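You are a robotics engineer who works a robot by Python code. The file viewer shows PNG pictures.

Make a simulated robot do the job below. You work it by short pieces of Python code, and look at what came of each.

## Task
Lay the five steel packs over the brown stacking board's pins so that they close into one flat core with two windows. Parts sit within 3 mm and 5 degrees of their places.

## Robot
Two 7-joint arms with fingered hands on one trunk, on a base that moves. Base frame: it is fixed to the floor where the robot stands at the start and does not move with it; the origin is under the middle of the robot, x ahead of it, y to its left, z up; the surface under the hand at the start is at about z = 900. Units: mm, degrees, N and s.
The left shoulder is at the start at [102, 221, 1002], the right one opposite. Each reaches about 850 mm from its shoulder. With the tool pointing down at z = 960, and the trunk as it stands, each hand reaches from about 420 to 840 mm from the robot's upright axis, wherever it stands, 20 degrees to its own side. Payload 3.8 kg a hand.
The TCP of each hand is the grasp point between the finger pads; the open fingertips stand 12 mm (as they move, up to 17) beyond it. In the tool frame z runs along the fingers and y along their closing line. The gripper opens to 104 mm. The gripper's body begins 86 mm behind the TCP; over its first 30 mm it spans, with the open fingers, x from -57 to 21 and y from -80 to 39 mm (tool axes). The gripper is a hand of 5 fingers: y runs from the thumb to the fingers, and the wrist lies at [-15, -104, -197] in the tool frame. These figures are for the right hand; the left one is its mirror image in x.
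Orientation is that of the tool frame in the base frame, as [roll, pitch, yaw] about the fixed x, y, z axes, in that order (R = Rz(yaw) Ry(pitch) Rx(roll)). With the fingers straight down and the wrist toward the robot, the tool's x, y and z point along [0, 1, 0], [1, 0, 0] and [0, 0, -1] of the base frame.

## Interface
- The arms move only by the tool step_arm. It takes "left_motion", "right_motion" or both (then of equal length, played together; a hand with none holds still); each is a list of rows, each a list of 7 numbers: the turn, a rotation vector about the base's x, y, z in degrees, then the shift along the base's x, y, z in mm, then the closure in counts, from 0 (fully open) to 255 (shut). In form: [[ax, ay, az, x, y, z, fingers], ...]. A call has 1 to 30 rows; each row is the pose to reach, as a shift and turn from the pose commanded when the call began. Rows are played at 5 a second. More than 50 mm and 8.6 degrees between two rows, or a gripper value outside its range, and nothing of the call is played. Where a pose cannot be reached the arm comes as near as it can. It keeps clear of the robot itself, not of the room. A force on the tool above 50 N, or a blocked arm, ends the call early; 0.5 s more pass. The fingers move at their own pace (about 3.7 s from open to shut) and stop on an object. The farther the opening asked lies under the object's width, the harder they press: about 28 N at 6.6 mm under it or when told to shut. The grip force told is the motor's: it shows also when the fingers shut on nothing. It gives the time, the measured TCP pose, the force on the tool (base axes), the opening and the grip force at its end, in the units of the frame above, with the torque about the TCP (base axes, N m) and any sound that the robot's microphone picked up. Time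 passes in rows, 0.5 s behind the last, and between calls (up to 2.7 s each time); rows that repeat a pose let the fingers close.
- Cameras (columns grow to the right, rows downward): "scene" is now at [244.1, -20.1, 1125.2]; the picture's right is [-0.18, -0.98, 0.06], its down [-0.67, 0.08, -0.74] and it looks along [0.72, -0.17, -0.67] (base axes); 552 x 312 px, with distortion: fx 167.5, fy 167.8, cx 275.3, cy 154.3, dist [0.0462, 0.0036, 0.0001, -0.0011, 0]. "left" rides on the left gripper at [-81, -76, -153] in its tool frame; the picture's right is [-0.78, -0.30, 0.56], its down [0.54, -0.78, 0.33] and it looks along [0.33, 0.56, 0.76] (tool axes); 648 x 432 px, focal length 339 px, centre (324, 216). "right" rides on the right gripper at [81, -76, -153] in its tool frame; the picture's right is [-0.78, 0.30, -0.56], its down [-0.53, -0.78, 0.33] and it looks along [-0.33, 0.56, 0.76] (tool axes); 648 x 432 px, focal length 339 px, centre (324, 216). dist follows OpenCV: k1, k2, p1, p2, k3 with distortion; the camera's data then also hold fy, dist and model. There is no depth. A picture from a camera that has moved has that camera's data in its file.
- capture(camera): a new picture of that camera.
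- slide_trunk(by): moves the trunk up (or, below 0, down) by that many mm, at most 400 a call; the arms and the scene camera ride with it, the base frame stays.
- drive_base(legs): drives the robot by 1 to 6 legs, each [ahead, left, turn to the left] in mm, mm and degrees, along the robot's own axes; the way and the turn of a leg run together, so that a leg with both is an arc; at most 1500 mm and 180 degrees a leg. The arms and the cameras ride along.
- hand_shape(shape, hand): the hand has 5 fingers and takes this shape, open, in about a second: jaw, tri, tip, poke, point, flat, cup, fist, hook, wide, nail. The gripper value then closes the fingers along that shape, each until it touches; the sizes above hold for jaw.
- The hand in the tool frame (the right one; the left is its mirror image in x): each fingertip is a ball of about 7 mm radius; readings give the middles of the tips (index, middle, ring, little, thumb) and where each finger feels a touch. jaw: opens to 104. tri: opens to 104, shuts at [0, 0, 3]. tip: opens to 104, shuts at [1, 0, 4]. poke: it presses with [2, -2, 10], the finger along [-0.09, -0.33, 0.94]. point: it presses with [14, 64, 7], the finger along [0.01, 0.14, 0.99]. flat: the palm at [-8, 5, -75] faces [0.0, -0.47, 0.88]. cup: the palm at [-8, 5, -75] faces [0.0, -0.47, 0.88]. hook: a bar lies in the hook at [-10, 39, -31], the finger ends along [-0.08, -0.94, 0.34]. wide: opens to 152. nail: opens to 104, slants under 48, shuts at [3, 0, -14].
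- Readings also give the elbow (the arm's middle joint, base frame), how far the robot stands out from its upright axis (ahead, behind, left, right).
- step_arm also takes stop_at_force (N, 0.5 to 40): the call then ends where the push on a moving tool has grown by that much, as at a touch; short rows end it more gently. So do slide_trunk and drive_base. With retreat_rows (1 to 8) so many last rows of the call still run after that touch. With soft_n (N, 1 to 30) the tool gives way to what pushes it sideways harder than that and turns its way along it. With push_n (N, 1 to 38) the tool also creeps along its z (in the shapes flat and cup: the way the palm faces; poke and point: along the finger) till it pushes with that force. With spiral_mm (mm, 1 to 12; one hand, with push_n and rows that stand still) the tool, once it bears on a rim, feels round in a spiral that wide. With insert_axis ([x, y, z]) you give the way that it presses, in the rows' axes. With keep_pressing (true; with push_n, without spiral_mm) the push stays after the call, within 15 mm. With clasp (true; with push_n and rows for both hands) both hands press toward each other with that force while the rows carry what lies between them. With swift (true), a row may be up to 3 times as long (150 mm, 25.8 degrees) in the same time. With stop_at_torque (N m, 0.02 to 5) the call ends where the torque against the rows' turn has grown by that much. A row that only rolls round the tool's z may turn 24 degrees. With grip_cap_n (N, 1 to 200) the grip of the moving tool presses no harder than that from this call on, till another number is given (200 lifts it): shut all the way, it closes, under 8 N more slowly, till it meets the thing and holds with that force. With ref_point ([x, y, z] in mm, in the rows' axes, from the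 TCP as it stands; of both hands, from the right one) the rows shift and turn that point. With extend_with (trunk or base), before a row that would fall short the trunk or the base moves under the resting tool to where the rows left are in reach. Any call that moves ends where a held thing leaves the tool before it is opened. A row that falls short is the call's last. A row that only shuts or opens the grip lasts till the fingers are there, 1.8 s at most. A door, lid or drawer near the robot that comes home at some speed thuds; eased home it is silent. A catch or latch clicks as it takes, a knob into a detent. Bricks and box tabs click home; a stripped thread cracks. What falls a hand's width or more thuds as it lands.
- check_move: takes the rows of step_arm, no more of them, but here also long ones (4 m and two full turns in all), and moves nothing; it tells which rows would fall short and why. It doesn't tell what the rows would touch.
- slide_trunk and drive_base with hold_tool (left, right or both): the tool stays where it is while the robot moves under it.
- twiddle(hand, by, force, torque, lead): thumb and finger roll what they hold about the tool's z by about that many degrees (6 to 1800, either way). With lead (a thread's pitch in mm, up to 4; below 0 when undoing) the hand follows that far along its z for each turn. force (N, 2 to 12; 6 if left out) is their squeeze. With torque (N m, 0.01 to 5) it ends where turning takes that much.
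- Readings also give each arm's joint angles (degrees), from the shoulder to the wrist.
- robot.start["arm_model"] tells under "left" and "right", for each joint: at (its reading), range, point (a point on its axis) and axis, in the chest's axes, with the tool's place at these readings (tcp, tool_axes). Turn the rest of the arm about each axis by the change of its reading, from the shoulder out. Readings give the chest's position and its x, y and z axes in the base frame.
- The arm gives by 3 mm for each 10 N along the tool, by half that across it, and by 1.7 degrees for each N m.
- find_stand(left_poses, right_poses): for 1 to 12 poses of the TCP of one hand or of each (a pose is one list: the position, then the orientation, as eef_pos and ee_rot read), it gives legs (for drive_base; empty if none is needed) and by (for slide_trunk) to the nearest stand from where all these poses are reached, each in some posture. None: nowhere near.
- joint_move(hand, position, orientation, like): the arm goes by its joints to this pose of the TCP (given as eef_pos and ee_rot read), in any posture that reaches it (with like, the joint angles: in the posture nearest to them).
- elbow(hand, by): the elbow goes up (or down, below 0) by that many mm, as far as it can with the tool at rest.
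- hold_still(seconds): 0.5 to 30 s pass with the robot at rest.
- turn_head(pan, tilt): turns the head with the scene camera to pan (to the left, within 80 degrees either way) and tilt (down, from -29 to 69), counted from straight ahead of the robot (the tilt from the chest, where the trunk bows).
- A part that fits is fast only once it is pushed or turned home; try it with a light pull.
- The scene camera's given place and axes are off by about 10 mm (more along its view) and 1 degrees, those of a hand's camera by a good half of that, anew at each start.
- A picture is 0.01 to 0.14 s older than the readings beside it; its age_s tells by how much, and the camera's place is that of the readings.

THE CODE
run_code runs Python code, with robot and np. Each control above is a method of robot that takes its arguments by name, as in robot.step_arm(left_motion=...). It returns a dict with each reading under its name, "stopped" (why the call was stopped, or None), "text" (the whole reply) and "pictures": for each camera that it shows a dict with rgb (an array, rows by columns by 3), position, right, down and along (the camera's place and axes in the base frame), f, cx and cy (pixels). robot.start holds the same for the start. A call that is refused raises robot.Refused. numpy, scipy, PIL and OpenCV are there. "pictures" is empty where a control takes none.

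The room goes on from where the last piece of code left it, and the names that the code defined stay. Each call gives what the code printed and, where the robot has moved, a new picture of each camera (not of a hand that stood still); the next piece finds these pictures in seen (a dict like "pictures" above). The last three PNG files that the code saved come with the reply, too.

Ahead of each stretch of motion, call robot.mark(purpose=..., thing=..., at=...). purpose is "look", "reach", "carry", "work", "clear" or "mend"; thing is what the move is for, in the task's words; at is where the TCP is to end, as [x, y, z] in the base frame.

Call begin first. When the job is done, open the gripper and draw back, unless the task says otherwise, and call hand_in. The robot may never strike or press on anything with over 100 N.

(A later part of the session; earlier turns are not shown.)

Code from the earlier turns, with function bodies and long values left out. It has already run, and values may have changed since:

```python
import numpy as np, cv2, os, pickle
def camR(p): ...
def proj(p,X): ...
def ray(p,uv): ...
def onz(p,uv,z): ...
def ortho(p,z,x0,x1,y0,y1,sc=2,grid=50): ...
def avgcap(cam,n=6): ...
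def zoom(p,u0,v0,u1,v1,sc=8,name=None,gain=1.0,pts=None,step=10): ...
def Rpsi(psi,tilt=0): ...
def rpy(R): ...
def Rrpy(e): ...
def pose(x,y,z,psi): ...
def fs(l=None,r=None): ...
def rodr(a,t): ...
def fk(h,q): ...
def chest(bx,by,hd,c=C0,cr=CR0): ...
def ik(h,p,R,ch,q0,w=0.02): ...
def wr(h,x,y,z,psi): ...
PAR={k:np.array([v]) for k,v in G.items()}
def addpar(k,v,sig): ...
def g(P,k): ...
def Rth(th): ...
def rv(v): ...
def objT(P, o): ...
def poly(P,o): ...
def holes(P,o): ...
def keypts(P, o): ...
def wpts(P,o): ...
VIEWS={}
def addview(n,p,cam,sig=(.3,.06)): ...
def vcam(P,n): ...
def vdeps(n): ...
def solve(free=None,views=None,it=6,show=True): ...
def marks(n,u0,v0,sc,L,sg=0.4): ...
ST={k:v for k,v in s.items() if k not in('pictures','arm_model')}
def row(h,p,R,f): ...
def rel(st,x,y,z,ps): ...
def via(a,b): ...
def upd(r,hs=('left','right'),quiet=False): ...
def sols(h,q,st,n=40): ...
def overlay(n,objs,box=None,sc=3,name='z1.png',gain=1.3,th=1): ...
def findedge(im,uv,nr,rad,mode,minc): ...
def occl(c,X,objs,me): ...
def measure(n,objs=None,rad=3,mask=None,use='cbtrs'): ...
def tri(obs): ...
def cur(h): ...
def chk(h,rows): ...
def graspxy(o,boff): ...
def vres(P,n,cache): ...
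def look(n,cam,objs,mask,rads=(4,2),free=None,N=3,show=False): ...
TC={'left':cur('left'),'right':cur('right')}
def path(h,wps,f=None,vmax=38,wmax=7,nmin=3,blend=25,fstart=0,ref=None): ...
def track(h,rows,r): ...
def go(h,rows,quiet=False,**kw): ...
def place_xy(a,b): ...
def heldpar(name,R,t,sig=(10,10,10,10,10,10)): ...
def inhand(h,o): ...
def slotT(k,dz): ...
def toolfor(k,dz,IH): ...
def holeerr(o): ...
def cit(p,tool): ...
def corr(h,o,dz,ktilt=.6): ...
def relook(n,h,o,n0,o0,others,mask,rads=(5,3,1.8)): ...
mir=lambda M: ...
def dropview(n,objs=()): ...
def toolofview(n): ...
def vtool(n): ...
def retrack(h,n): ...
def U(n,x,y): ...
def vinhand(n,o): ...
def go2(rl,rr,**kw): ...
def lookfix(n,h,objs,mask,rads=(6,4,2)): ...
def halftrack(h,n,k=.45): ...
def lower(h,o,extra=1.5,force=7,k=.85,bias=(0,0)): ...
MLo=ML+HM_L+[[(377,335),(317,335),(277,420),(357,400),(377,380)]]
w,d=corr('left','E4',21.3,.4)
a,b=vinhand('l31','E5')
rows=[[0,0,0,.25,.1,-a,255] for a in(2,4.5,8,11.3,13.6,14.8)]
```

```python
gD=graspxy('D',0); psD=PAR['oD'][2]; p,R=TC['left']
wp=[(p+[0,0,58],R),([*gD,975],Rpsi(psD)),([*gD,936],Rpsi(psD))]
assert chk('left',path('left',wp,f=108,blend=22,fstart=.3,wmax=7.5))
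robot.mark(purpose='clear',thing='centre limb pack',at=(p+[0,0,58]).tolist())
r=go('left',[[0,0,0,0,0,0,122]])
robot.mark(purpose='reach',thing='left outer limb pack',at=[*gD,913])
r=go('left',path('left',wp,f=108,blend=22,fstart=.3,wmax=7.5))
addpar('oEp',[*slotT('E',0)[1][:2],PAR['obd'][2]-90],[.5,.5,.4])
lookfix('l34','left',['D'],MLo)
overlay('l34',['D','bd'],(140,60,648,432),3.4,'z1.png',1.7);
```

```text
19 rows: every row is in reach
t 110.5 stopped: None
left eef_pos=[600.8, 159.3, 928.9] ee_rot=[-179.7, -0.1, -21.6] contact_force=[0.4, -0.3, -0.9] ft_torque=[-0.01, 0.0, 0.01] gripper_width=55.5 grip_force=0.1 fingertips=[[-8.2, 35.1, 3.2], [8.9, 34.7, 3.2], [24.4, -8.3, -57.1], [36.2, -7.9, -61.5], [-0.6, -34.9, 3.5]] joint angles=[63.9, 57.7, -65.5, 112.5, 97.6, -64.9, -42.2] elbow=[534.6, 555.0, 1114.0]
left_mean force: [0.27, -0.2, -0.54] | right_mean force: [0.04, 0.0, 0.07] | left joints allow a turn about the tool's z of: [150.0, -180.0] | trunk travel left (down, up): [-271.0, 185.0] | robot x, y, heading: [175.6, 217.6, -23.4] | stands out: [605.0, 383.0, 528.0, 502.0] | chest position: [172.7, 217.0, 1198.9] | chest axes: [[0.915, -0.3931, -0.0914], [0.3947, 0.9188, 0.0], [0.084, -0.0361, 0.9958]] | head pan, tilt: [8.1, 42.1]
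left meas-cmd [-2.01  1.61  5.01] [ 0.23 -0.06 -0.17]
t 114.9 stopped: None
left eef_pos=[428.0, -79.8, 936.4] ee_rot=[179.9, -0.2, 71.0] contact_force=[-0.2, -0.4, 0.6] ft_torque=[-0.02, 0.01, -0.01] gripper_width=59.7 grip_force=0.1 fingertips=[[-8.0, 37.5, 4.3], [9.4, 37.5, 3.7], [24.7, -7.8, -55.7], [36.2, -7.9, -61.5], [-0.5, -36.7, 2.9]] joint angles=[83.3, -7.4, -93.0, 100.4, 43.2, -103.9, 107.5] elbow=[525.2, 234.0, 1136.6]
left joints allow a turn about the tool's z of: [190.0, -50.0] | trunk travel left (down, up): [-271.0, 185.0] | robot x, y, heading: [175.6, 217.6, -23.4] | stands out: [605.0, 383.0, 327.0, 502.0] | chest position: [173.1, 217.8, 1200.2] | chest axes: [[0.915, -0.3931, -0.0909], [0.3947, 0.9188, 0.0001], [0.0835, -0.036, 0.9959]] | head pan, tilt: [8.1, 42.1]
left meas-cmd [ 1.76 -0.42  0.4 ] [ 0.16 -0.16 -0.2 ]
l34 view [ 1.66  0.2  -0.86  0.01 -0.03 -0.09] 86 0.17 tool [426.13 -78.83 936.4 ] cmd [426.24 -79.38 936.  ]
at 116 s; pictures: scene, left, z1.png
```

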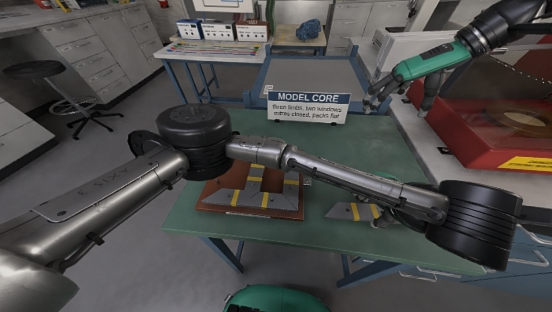

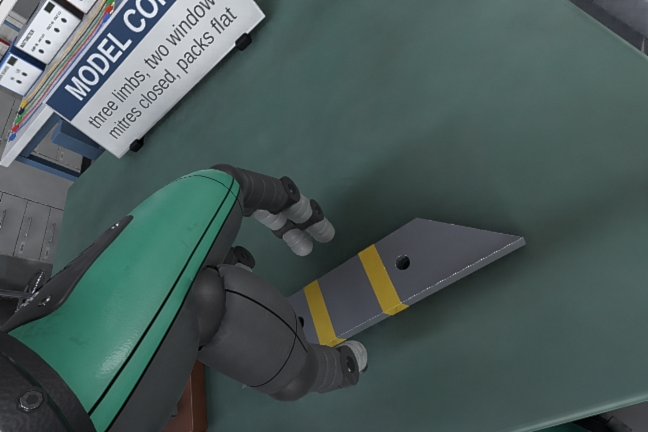

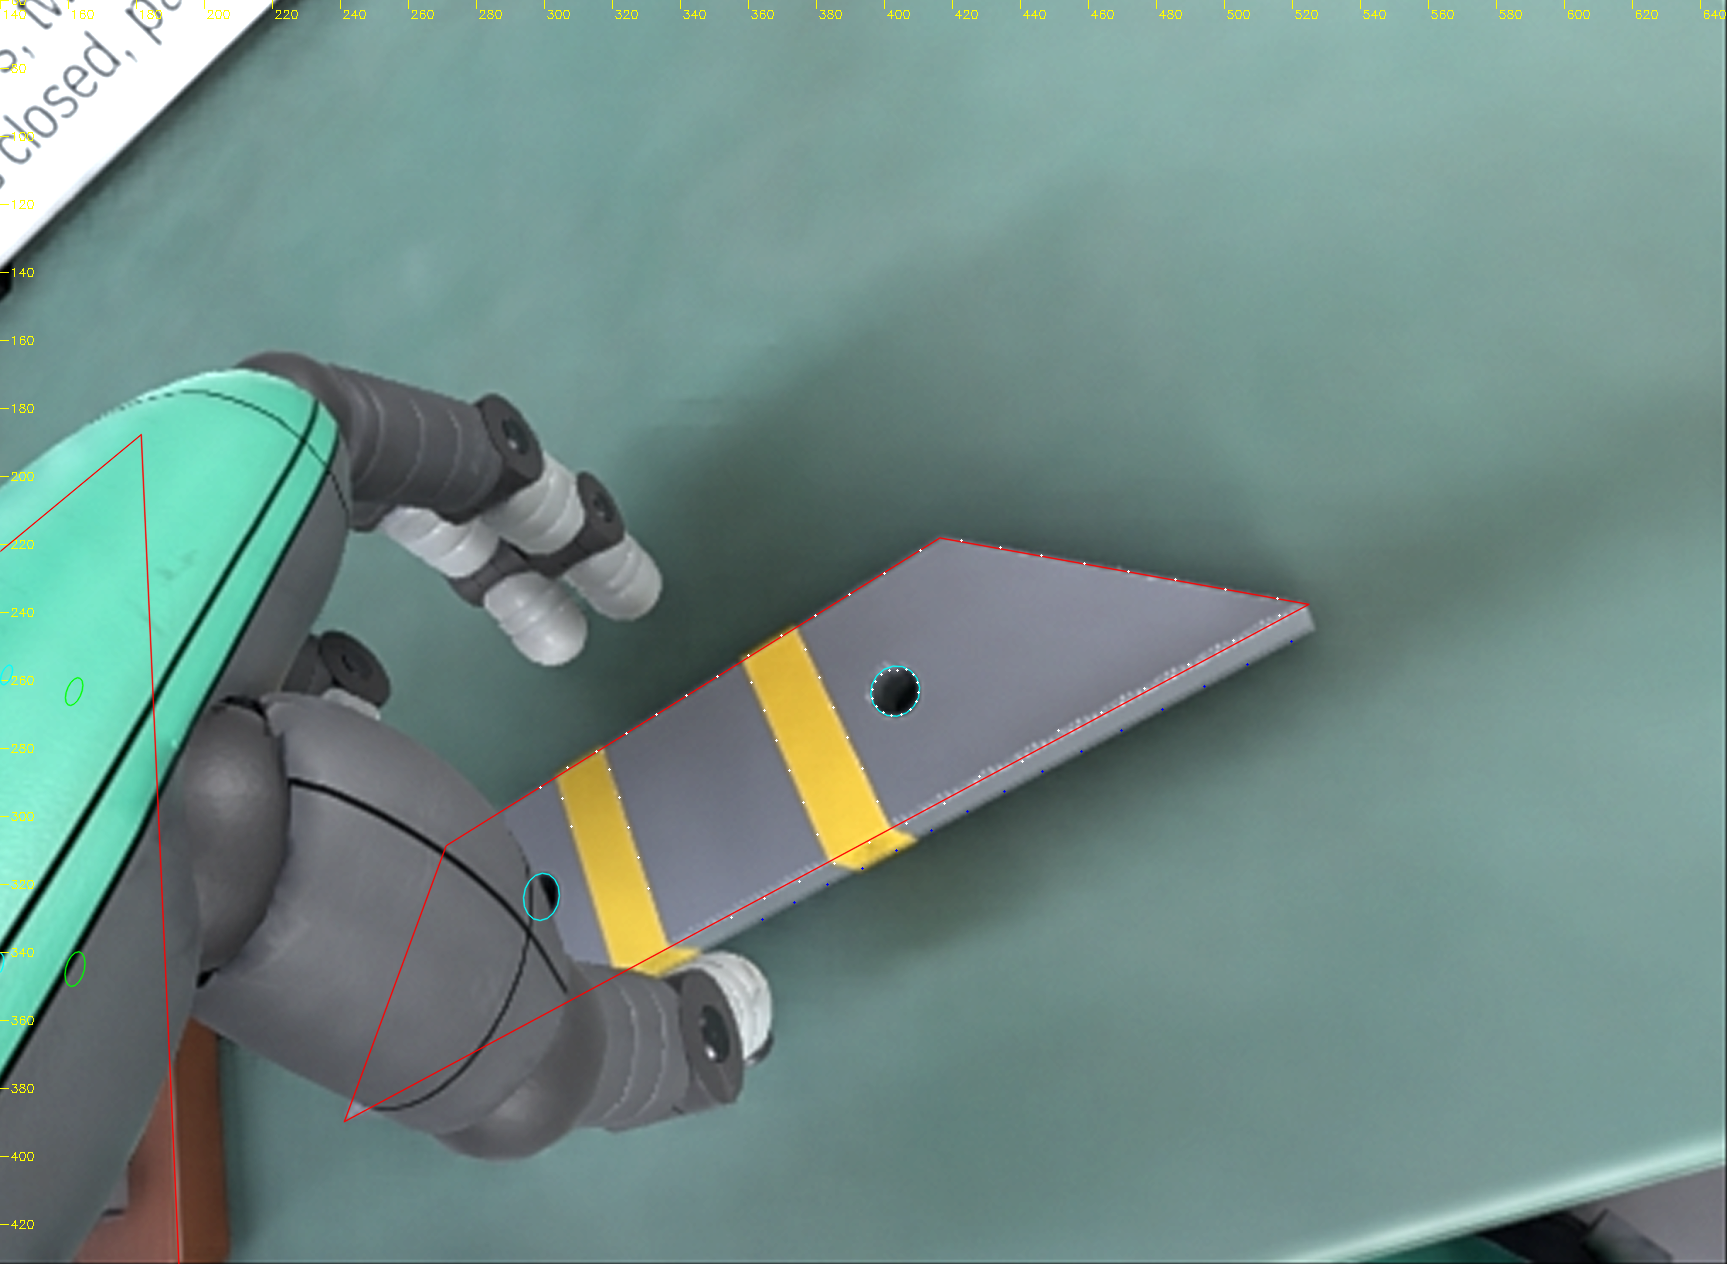

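```python
halftrack('left','l34'); Rg=Rpsi(psD)
r=go('left',path('left',[(np.array([*gD,912.6]),Rg)],vmax=6.5,nmin=5),stop_at_force=4)
assert not r['stopped']
r=go('left',[[0,0,0,0,0,0,255]])
MLd=[[(0,320),(120,210),(205,158),(245,160),(302,180),(330,212),(342,244),(328,262),(303,276),(285,268),(262,250),(262,266),(285,285),(304,324),(325,319),(342,312),(363,326),(362,346),(350,365),(315,378),(290,396),(260,388),(198,362),(170,432),(0,432)]]
addpar('oD1',PAR['oD'],[10]*3); look('l35','left',['D1'],MLd,(6,4,2),['oD1','vl35']); print(PAR['oD1'],vinhand('l35','D1')[1])
assert 28<ST['left_gripper_width']<42 and ST['left_grip_force']>20
robot.mark(purpose='carry',thing='left outer limb pack',at=[*place_xy(-100,0),927])
p,R=TC['left']; r=go('left',path('left',[(p+[0,0,56],R)],vmax=14))
relook('l36','left','D2','l35','D1',[],MLd,(8,6,4,2))
overlay('l36',['D2'],(140,100,648,432),3.6,'z1.png',1.7);
```

```text
t 119.6 stopped: None
left eef_pos=[425.6, -79.4, 913.8] ee_rot=[179.9, -0.2, 71.0] contact_force=[0.2, -0.3, -0.4] ft_torque=[0.0, 0.0, 0.01] gripper_width=59.7 grip_force=0.2 fingertips=[[-8.0, 37.5, 4.3], [9.4, 37.5, 3.7], [24.7, -7.8, -55.7], [36.2, -7.9, -61.5], [-0.5, -36.7, 2.9]] joint angles=[81.2, -7.6, -95.5, 99.4, 41.1, -102.1, 108.5] elbow=[524.9, 233.7, 1124.7]
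left joints allow a turn about the tool's z of: [190.0, -40.0] | trunk travel left (down, up): [-271.0, 185.0] | robot x, y, heading: [175.6, 217.6, -23.4] | stands out: [605.0, 383.0, 327.0, 502.0] | chest position: [173.1, 217.8, 1200.2] | chest axes: [[0.915, -0.3931, -0.091], [0.3947, 0.9188, 0.0001], [0.0835, -0.036, 0.9959]] | head pan, tilt: [8.1, 42.1]
left meas-cmd [-0.64 -0.02  1.2 ] [ 0.16 -0.16 -0.2 ]
t 121.7 stopped: None
left eef_pos=[425.2, -79.6, 912.9] ee_rot=[-180.0, -0.2, 71.0] contact_force=[-0.3, 0.8, -0.5] ft_torque=[-0.02, 0.0, 0.04] gripper_width=33.0 grip_force=27.8 fingertips=[[-8.4, 25.6, 4.5], [9.0, 26.9, 3.3], [23.9, -6.6, -60.6], [36.4, -7.5, -67.2], [-0.1, -23.1, 3.0]] joint angles=[81.2, -7.6, -95.5, 99.3, 41.0, -102.1, 108.5] elbow=[524.9, 233.7, 1124.7]
left_mean force: [0.34, -0.1, 0.12] | left_touch: [[-9.1, 21.5, 4.1], [8.8, 22.4, 2.9], -, -, [0.0, -18.2, 2.9]] | right_mean force: [-0.05, -0.09, -0.29] | left joints allow a turn about the tool's z of: [190.0, -40.0] | trunk travel left (down, up): [-271.0, 185.0] | robot x, y, heading: [175.6, 217.6, -23.4] | stands out: [605.0, 383.0, 327.0, 502.0] | chest position: [173.2, 217.8, 1200.2] | chest axes: [[0.915, -0.3931, -0.0911], [0.3947, 0.9188, 0.0001], [0.0837, -0.0361, 0.9958]] | head pan, tilt: [8.1, 42.1]
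left meas-cmd [-1.04 -0.22  0.3 ] [ 0.19 -0.07 -0.2 ]
[425.84749414 -79.49042959 -18.93356343] [0.00822461 1.2968351  0.18903234]
t 124.5 stopped: None
left eef_pos=[426.7, -79.5, 967.5] ee_rot=[179.9, -0.2, 71.0] contact_force=[-0.8, 0.6, -5.6] ft_torque=[-0.01, 0.0, 0.0] gripper_width=32.3 grip_force=27.7 fingertips=[[-8.4, 25.6, 4.5], [9.5, 26.3, 4.0], [25.2, -4.7, -66.2], [37.0, -5.5, -69.4], [-0.1, -23.1, 3.0]] joint angles=[88.8, -7.6, -91.2, 101.3, 48.8, -104.6, 108.2] elbow=[532.0, 227.3, 1164.7]
left_touch: [[-8.7, 22.3, 3.8], [8.9, 21.7, 3.2], -, -, [0.7, -17.5, 3.2]] | left joints allow a turn about the tool's z of: [190.0, -50.0] | trunk travel left (down, up): [-271.0, 185.0] | robot x, y, heading: [175.6, 217.6, -23.4] | stands out: [605.0, 383.0, 327.0, 502.0] | chest position: [173.5, 217.4, 1199.7] | chest axes: [[0.9149, -0.393, -0.0918], [0.3947, 0.9188, 0.0003], [0.0843, -0.0365, 0.9958]] | head pan, tilt: [8.1, 42.1]
left meas-cmd [ 0.46 -0.12 -1.1 ] [ 0.16 -0.16 -0.2 ]
l36 [427.94 -79.76 966.27  -0.31   0.12 -18.99] view [-0.   -0.    0.01  0.    0.    0.  ] 81 0.25
hole bottoms minus pin feet (base axes): [[-233.92, -274.1, 39.86], [-185.65, -379.47, 40.32]] tilt [-0.31  0.12]
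at 125 s; pictures: scene, left, z1.png
```

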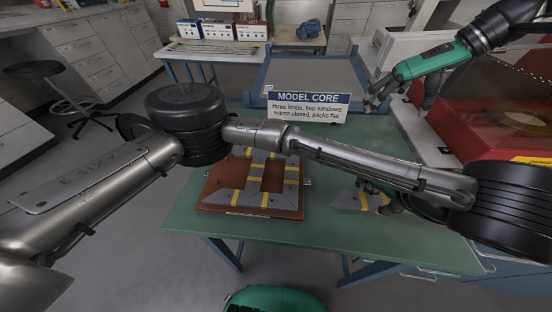

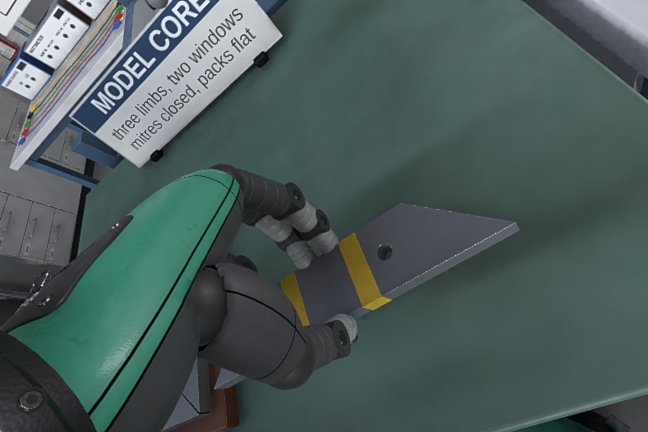

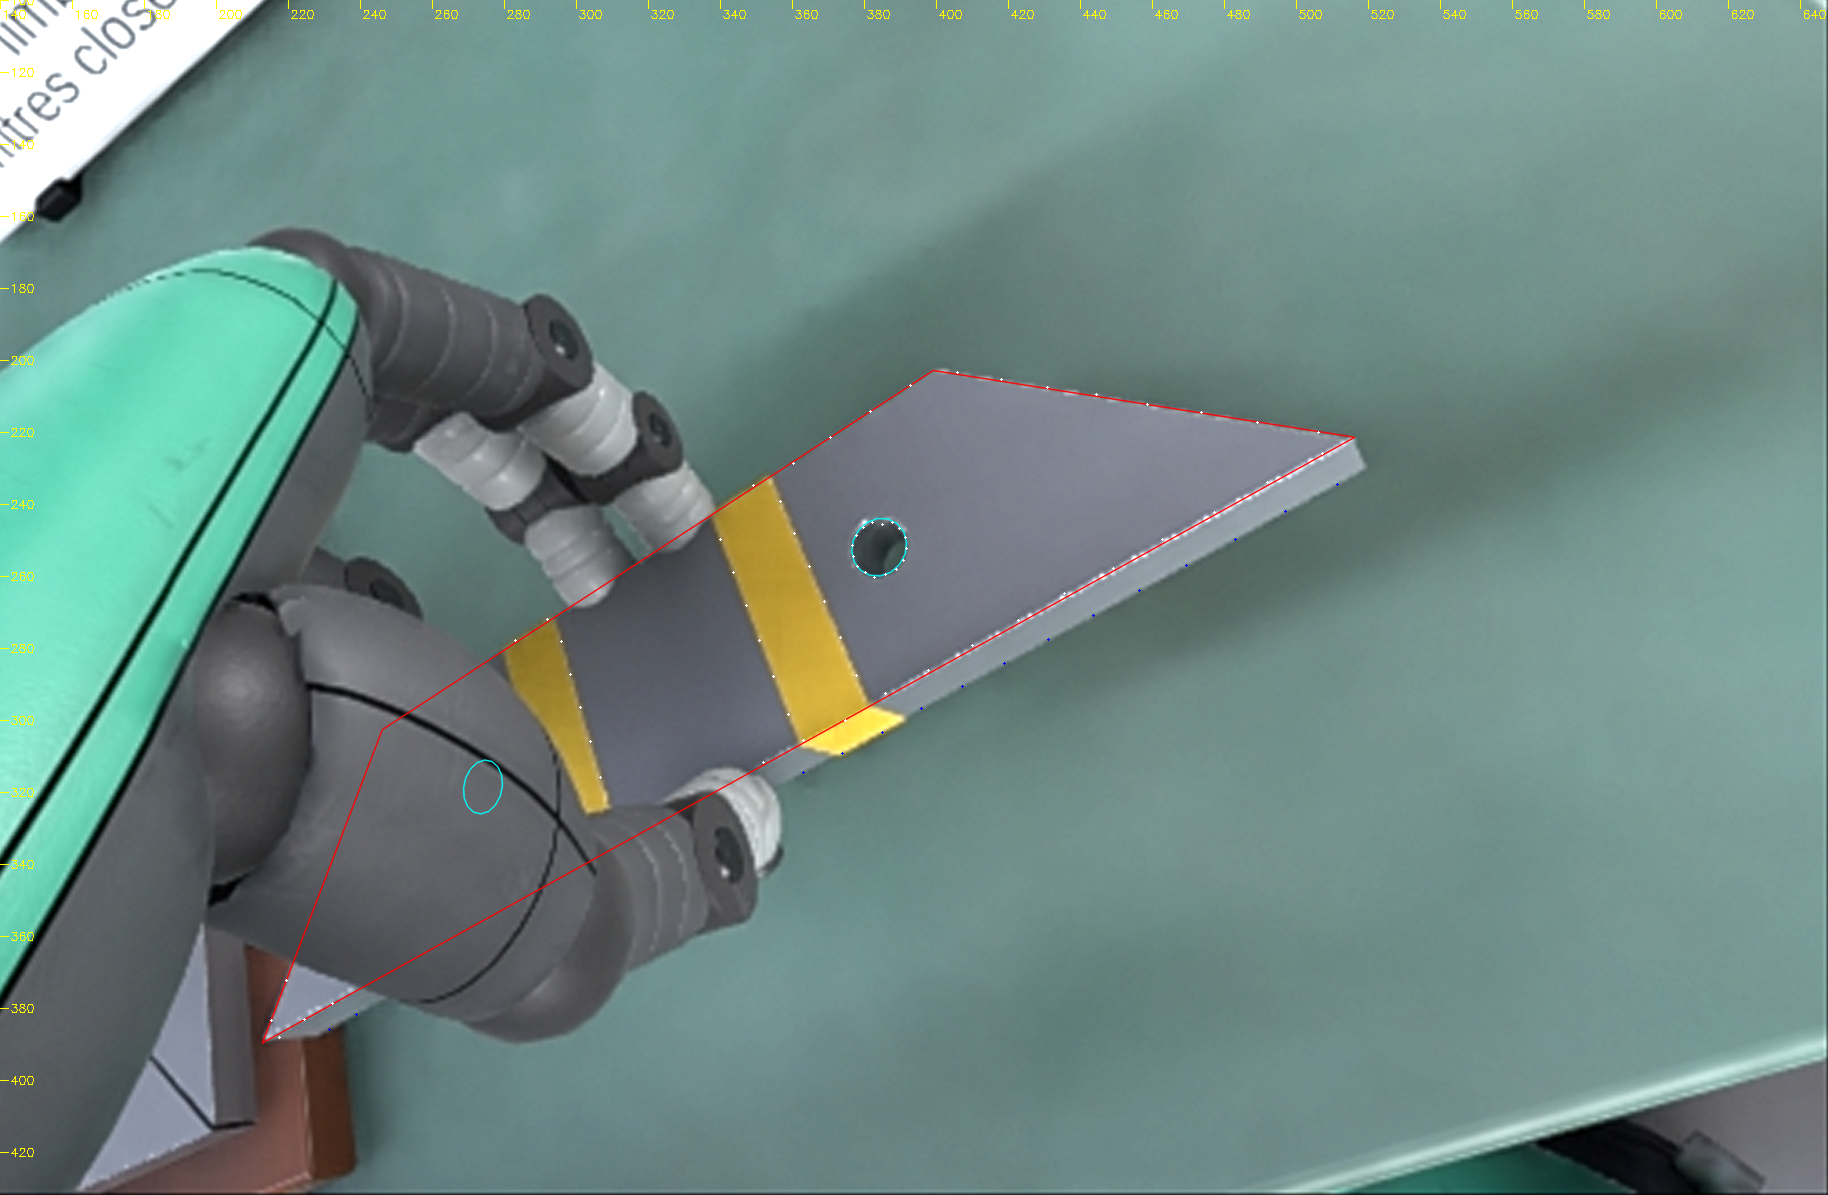

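```python
IH=vinhand('l36','D2'); p,R=toolfor('D',25,IH); print(p,rpy(R))
rows=path('left',[(p+[0,0,17],R),(p,R)],vmax=30,wmax=7.5,blend=14)
assert chk('left',rows)
r=go('left',rows)
relook('l37','left','D3','l36','D2',['bd','Ap','Bp','Cp','Ep'],MLd,(7,5,3,2))
overlay('l37',['D3','bd','Ap','Bp','Cp','Ep'],(140,0,648,432),3.3,'z1.png',1.7);
```

```text
[638.05385171 248.33776401 952.12423773] [179.96294911  -0.5964669  -21.75900602]
18 rows: every row is in reach
t 131.2 stopped: None
left eef_pos=[639.6, 248.2, 953.4] ee_rot=[-179.8, -0.4, -21.9] contact_force=[-0.3, 0.6, -5.8] ft_torque=[0.03, -0.03, 0.03] gripper_width=31.1 grip_force=28.0 fingertips=[[-8.4, 25.6, 4.5], [8.3, 25.8, 3.4], [24.8, -4.0, -64.4], [37.0, -5.5, -69.4], [-1.0, -23.2, 2.6]] joint angles=[88.7, 73.3, -90.2, 110.9, 117.0, -62.8, -60.1] elbow=[504.0, 611.6, 1182.2]
left_touch: [[-8.8, 21.4, 4.9], [8.3, 21.2, 4.1], -, -, [-1.0, -18.8, 3.0]] | left joints allow a turn about the tool's z of: [140.0, -190.0] | trunk travel left (down, up): [-271.0, 185.0] | robot x, y, heading: [175.6, 217.6, -23.4] | stands out: [605.0, 383.0, 559.0, 501.0] | chest position: [173.8, 218.6, 1199.3] | chest axes: [[0.9149, -0.3931, -0.0915], [0.3947, 0.9188, -0.0002], [0.0842, -0.0359, 0.9958]] | head pan, tilt: [8.1, 42.1]
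left meas-cmd [ 1.55 -0.14  1.28] [ 0.29  0.09 -0.14]
l37 [ 638.94  245.92  951.24   -0.41    0.62 -111.58] view [ 0.85 -1.76 -1.92 -0.13  0.    0.01] 415 0.3
hole bottoms minus pin feet (base axes): [[1.17, -0.99, 24.76], [1.06, -1.27, 25.36]] tilt [-0.41  0.62]
at 132 s; pictures: scene, left, z1.png
```

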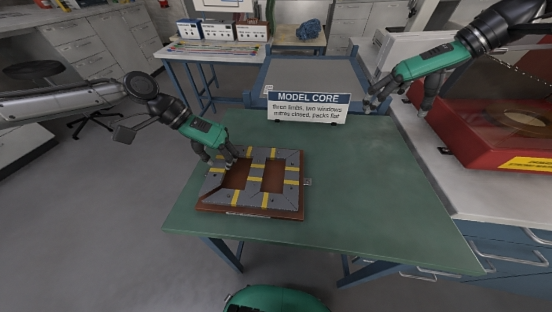

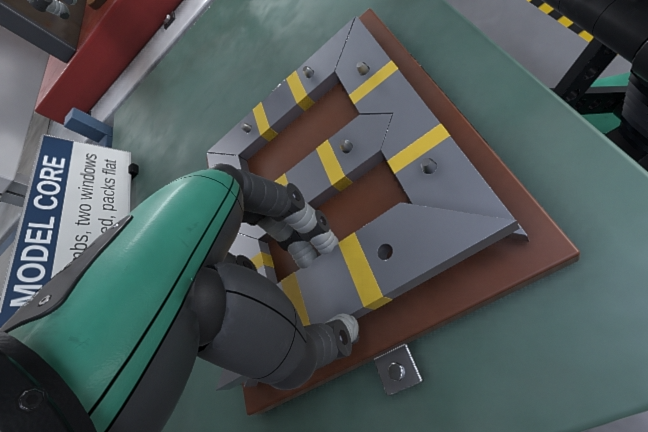

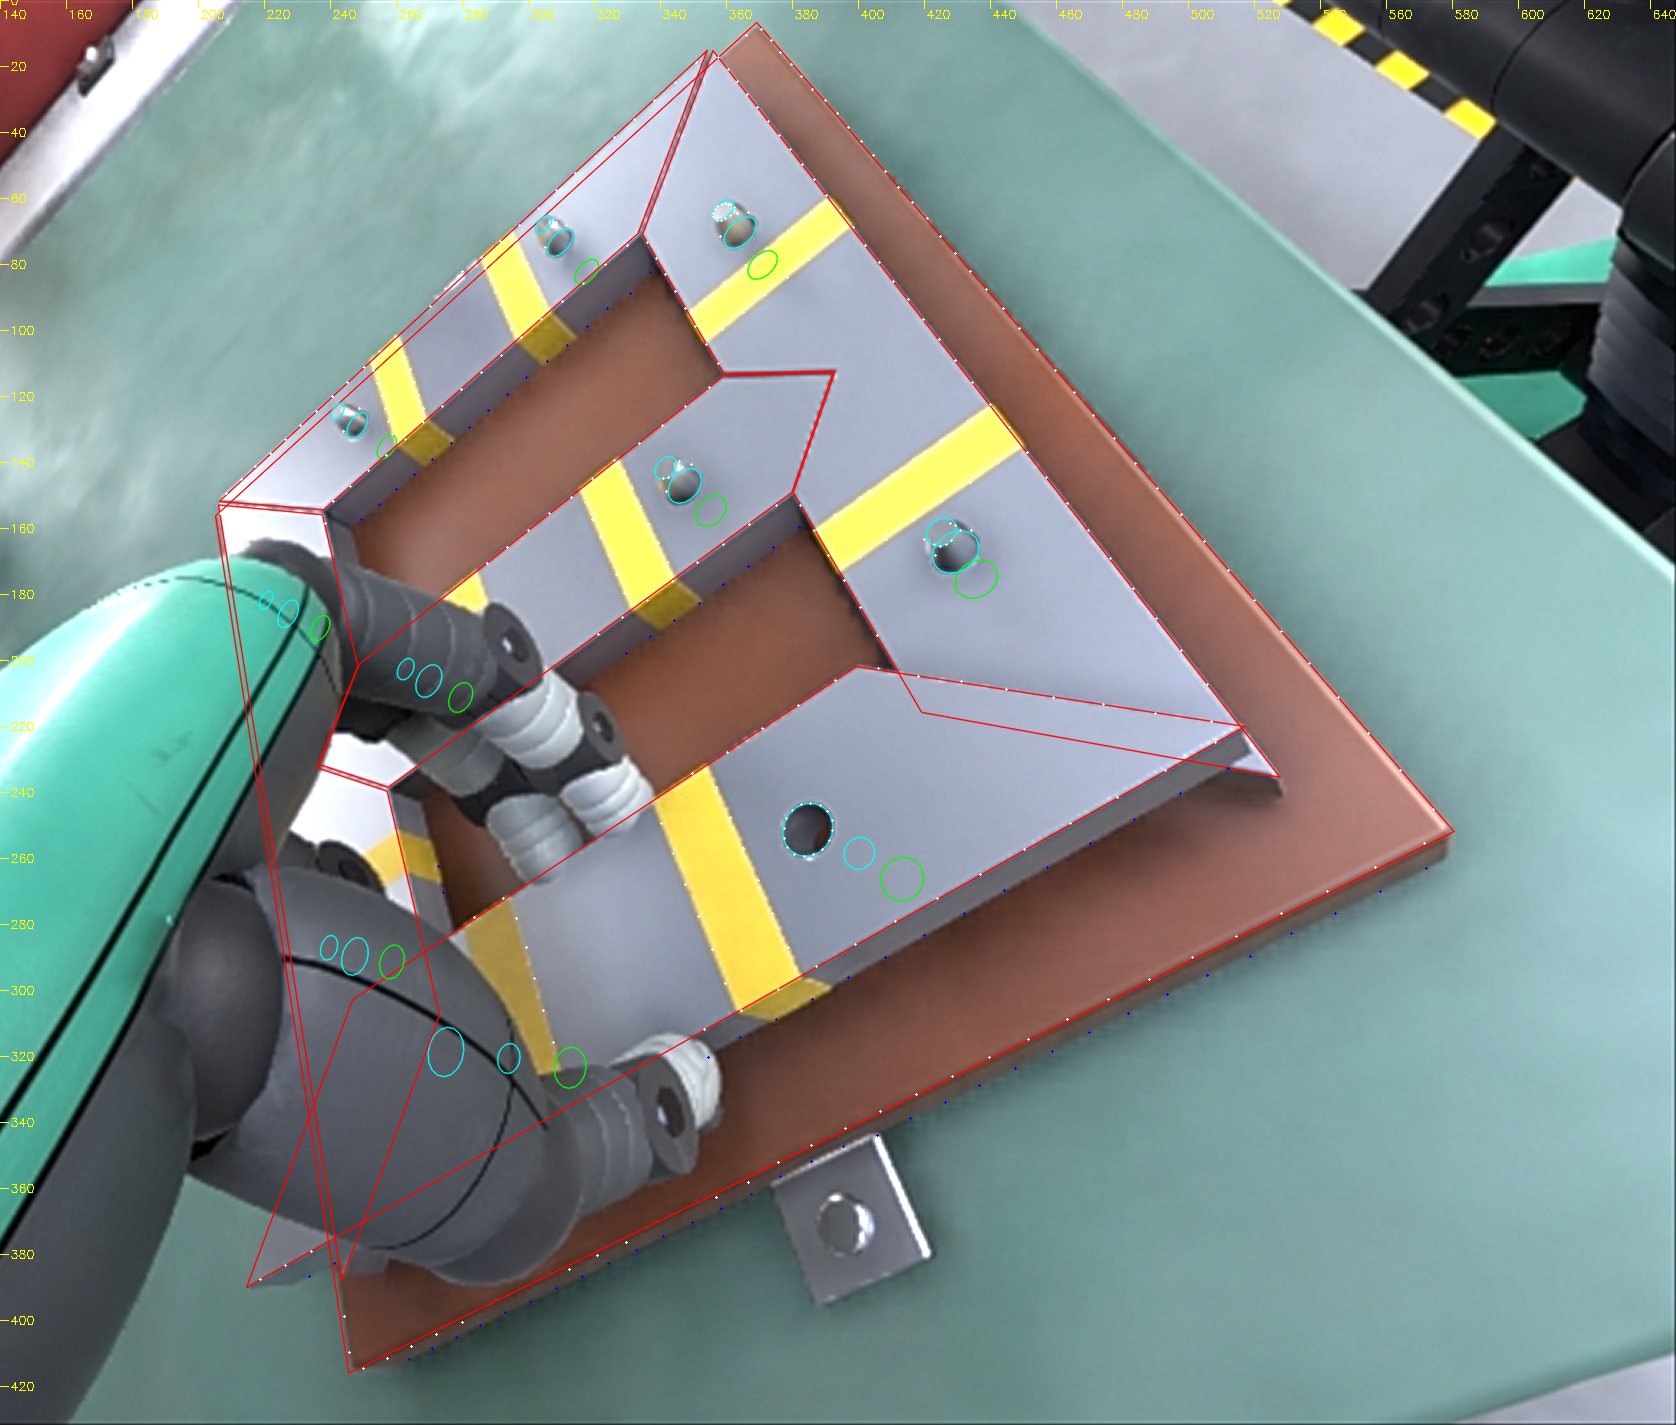

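```python
measure('l37',rad=1.5); solve(['oD3','vl37','oAp','oBp','oCp','oEp'],['l37'],show=False); holeerr('D3')
for k in 'ABCE': print(k,((PAR['o'+k+'p'][:2]-slotT(k,0)[1][:2])@objT(PAR,'bd')[0][:2,:2]).round(2),round(PAR['o'+k+'p'][2]-PAR['obd'][2],2))
w,d=corr('left','D3',22.3,.5); d[:2]*=.75; print(w,d)
r=go('left',[[*(w*k),*(d*k),255] for k in(.6,1)])
e=relook('l38','left','D4','l37','D3',['bd','Ap','Bp','Cp','Ep'],MLd,(6,4,2.5,1.6))
overlay('l38',['D4','bd','Ap','Bp','Cp','Ep'],(140,0,648,432),3.3,'z1.png',1.7);
```

```text
hole bottoms minus pin feet (base axes): [[1.2, -1.04, 25.4], [1.1, -1.29, 26.0]] tilt [-0.27  0.57]
A [0.21 0.15] 180.04
B [ 0.59 -0.05] -0.13
C [0.83 0.14] 89.92
E [0.16 0.36] -89.99
[ 0.13611198 -0.28404504 -0.19063146] [-0.90882893  0.84905804 -3.39021214]
t 134.5 stopped: None
left eef_pos=[638.6, 248.9, 949.8] ee_rot=[-179.8, -1.0, -21.8] contact_force=[-0.4, -0.3, -5.5] ft_torque=[0.0, 0.01, -0.02] gripper_width=31.7 grip_force=28.0 fingertips=[[-7.9, 25.2, 3.8], [8.3, 25.8, 3.4], [24.8, -4.0, -64.4], [37.0, -5.5, -69.4], [-0.6, -22.9, 3.0]] joint angles=[88.2, 73.9, -90.3, 111.7, 116.4, -61.9, -60.1] elbow=[502.7, 613.4, 1184.7]
left_touch: [[-7.6, 21.9, 3.7], [7.8, 22.1, 3.9], -, -, [0.3, -17.8, 2.4]] | left joints allow a turn about the tool's z of: [140.0, -190.0] | trunk travel left (down, up): [-271.0, 185.0] | robot x, y, heading: [175.6, 217.6, -23.4] | stands out: [605.0, 383.0, 560.0, 501.0] | chest position: [173.6, 218.8, 1199.3] | chest axes: [[0.915, -0.3931, -0.0913], [0.3947, 0.9188, -0.0003], [0.084, -0.0358, 0.9958]] | head pan, tilt: [8.1, 42.1]
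left meas-cmd [ 1.46 -0.29  1.07] [-0.07 -0.18  0.15]
l38 [ 637.36  246.22  947.6    -0.13    0.22 -111.59] view [ 0.43 -2.54 -1.38  0.08 -0.01 -0.06] 433 0.18
hole bottoms minus pin feet (base axes): [[-0.33, -0.64, 21.31], [-0.44, -0.91, 21.53]] tilt [-0.13  0.22]
at 135 s; pictures: scene, left, z1.png
```

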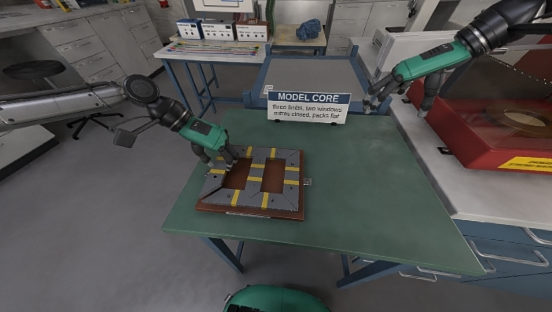

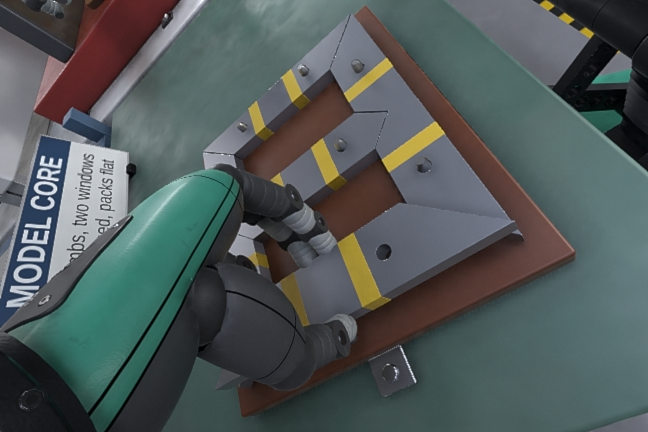

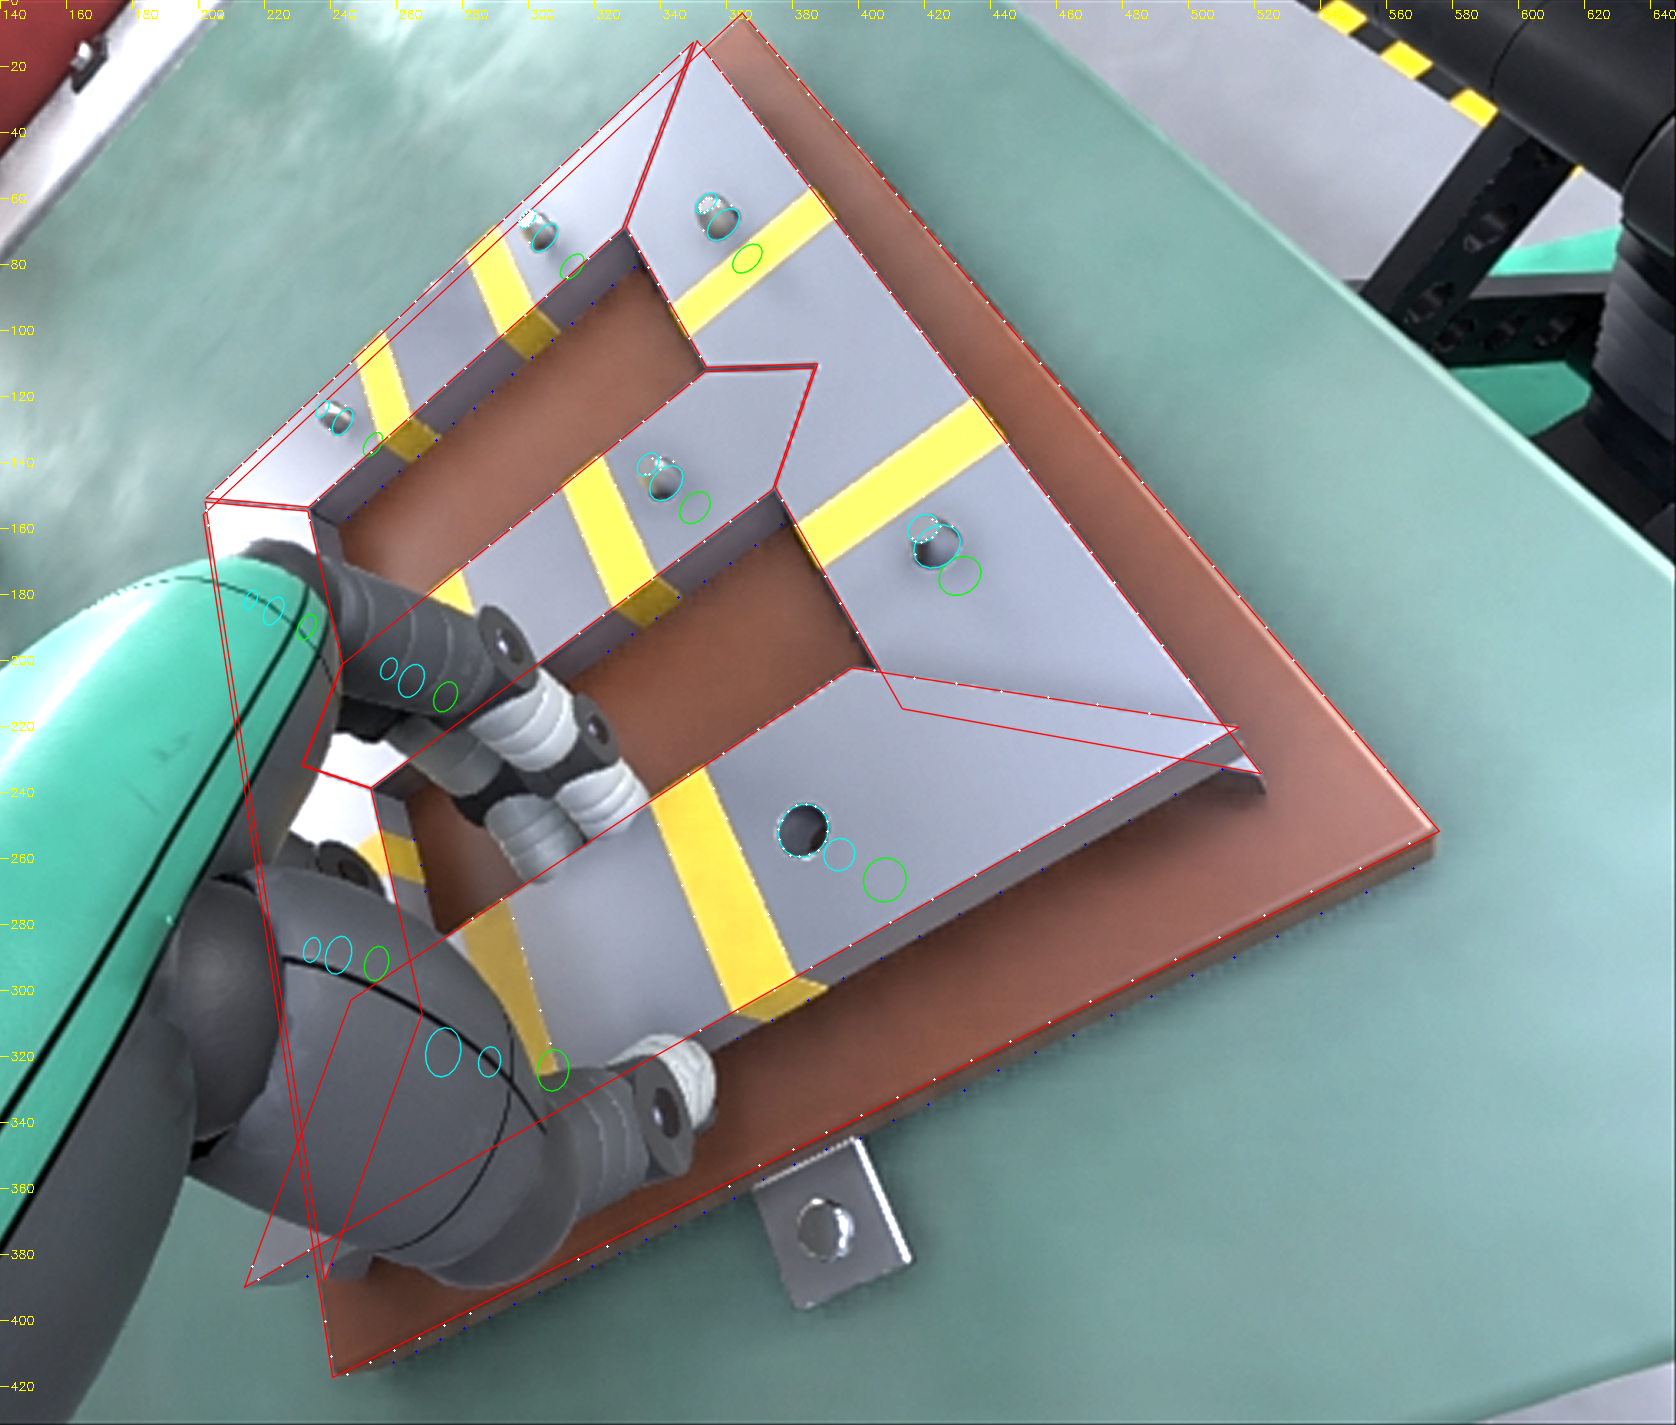

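```python
r=lower('left','D4',extra=2.2,force=8,k=.9,bias=(-.35,0))
relook('l39','left','D5p','l38','D4',['bd','Ap','Bp','Cp','Ep'],MLd,(6,4,2.5,1.6))
zoom(VIEWS['l39']['p'],140,0,648,432,3.3,'z1.png',1.7,step=20);
```

```text
t 139.2 stopped: None
left eef_pos=[639.2, 250.2, 927.9] ee_rot=[-179.9, -1.1, -22.1] contact_force=[2.0, -1.4, 0.6] ft_torque=[-0.05, 0.05, 0.1] gripper_width=30.1 grip_force=27.8 fingertips=[[-9.0, 25.4, 4.2], [8.3, 25.8, 3.4], [24.8, -4.0, -64.4], [37.0, -5.5, -69.4], [-0.6, -22.9, 3.0]] joint angles=[85.6, 73.4, -91.0, 110.8, 115.7, -59.7, -62.3] elbow=[505.9, 613.2, 1177.8]
left_touch: [[-9.0, 22.0, 3.2], [8.0, 20.8, 3.9], -, -, [0.7, -19.5, 2.5]] | left joints allow a turn about the tool's z of: [140.0, -190.0] | trunk travel left (down, up): [-271.0, 185.0] | robot x, y, heading: [175.6, 217.6, -23.4] | stands out: [605.0, 383.0, 559.0, 502.0] | chest position: [173.4, 218.4, 1199.3] | chest axes: [[0.915, -0.393, -0.0912], [0.3947, 0.9188, 0.0001], [0.0837, -0.0361, 0.9958]] | head pan, tilt: [8.1, 42.1]
left meas-cmd [1.59 0.01 2.78] [-0.25 -0.15  0.05]
l39 [ 637.49  247.06  926.32   -0.36    0.07 -111.9 ] view [ 0.39 -1.76  0.01  0.11  0.03  0.  ] 383 0.18
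hole bottoms minus pin feet (base axes): [[-0.25, -0.05, 0.2], [-0.19, 0.09, 0.1]] tilt [-0.36  0.07]
at 140 s; pictures: scene, left, z1.png
```

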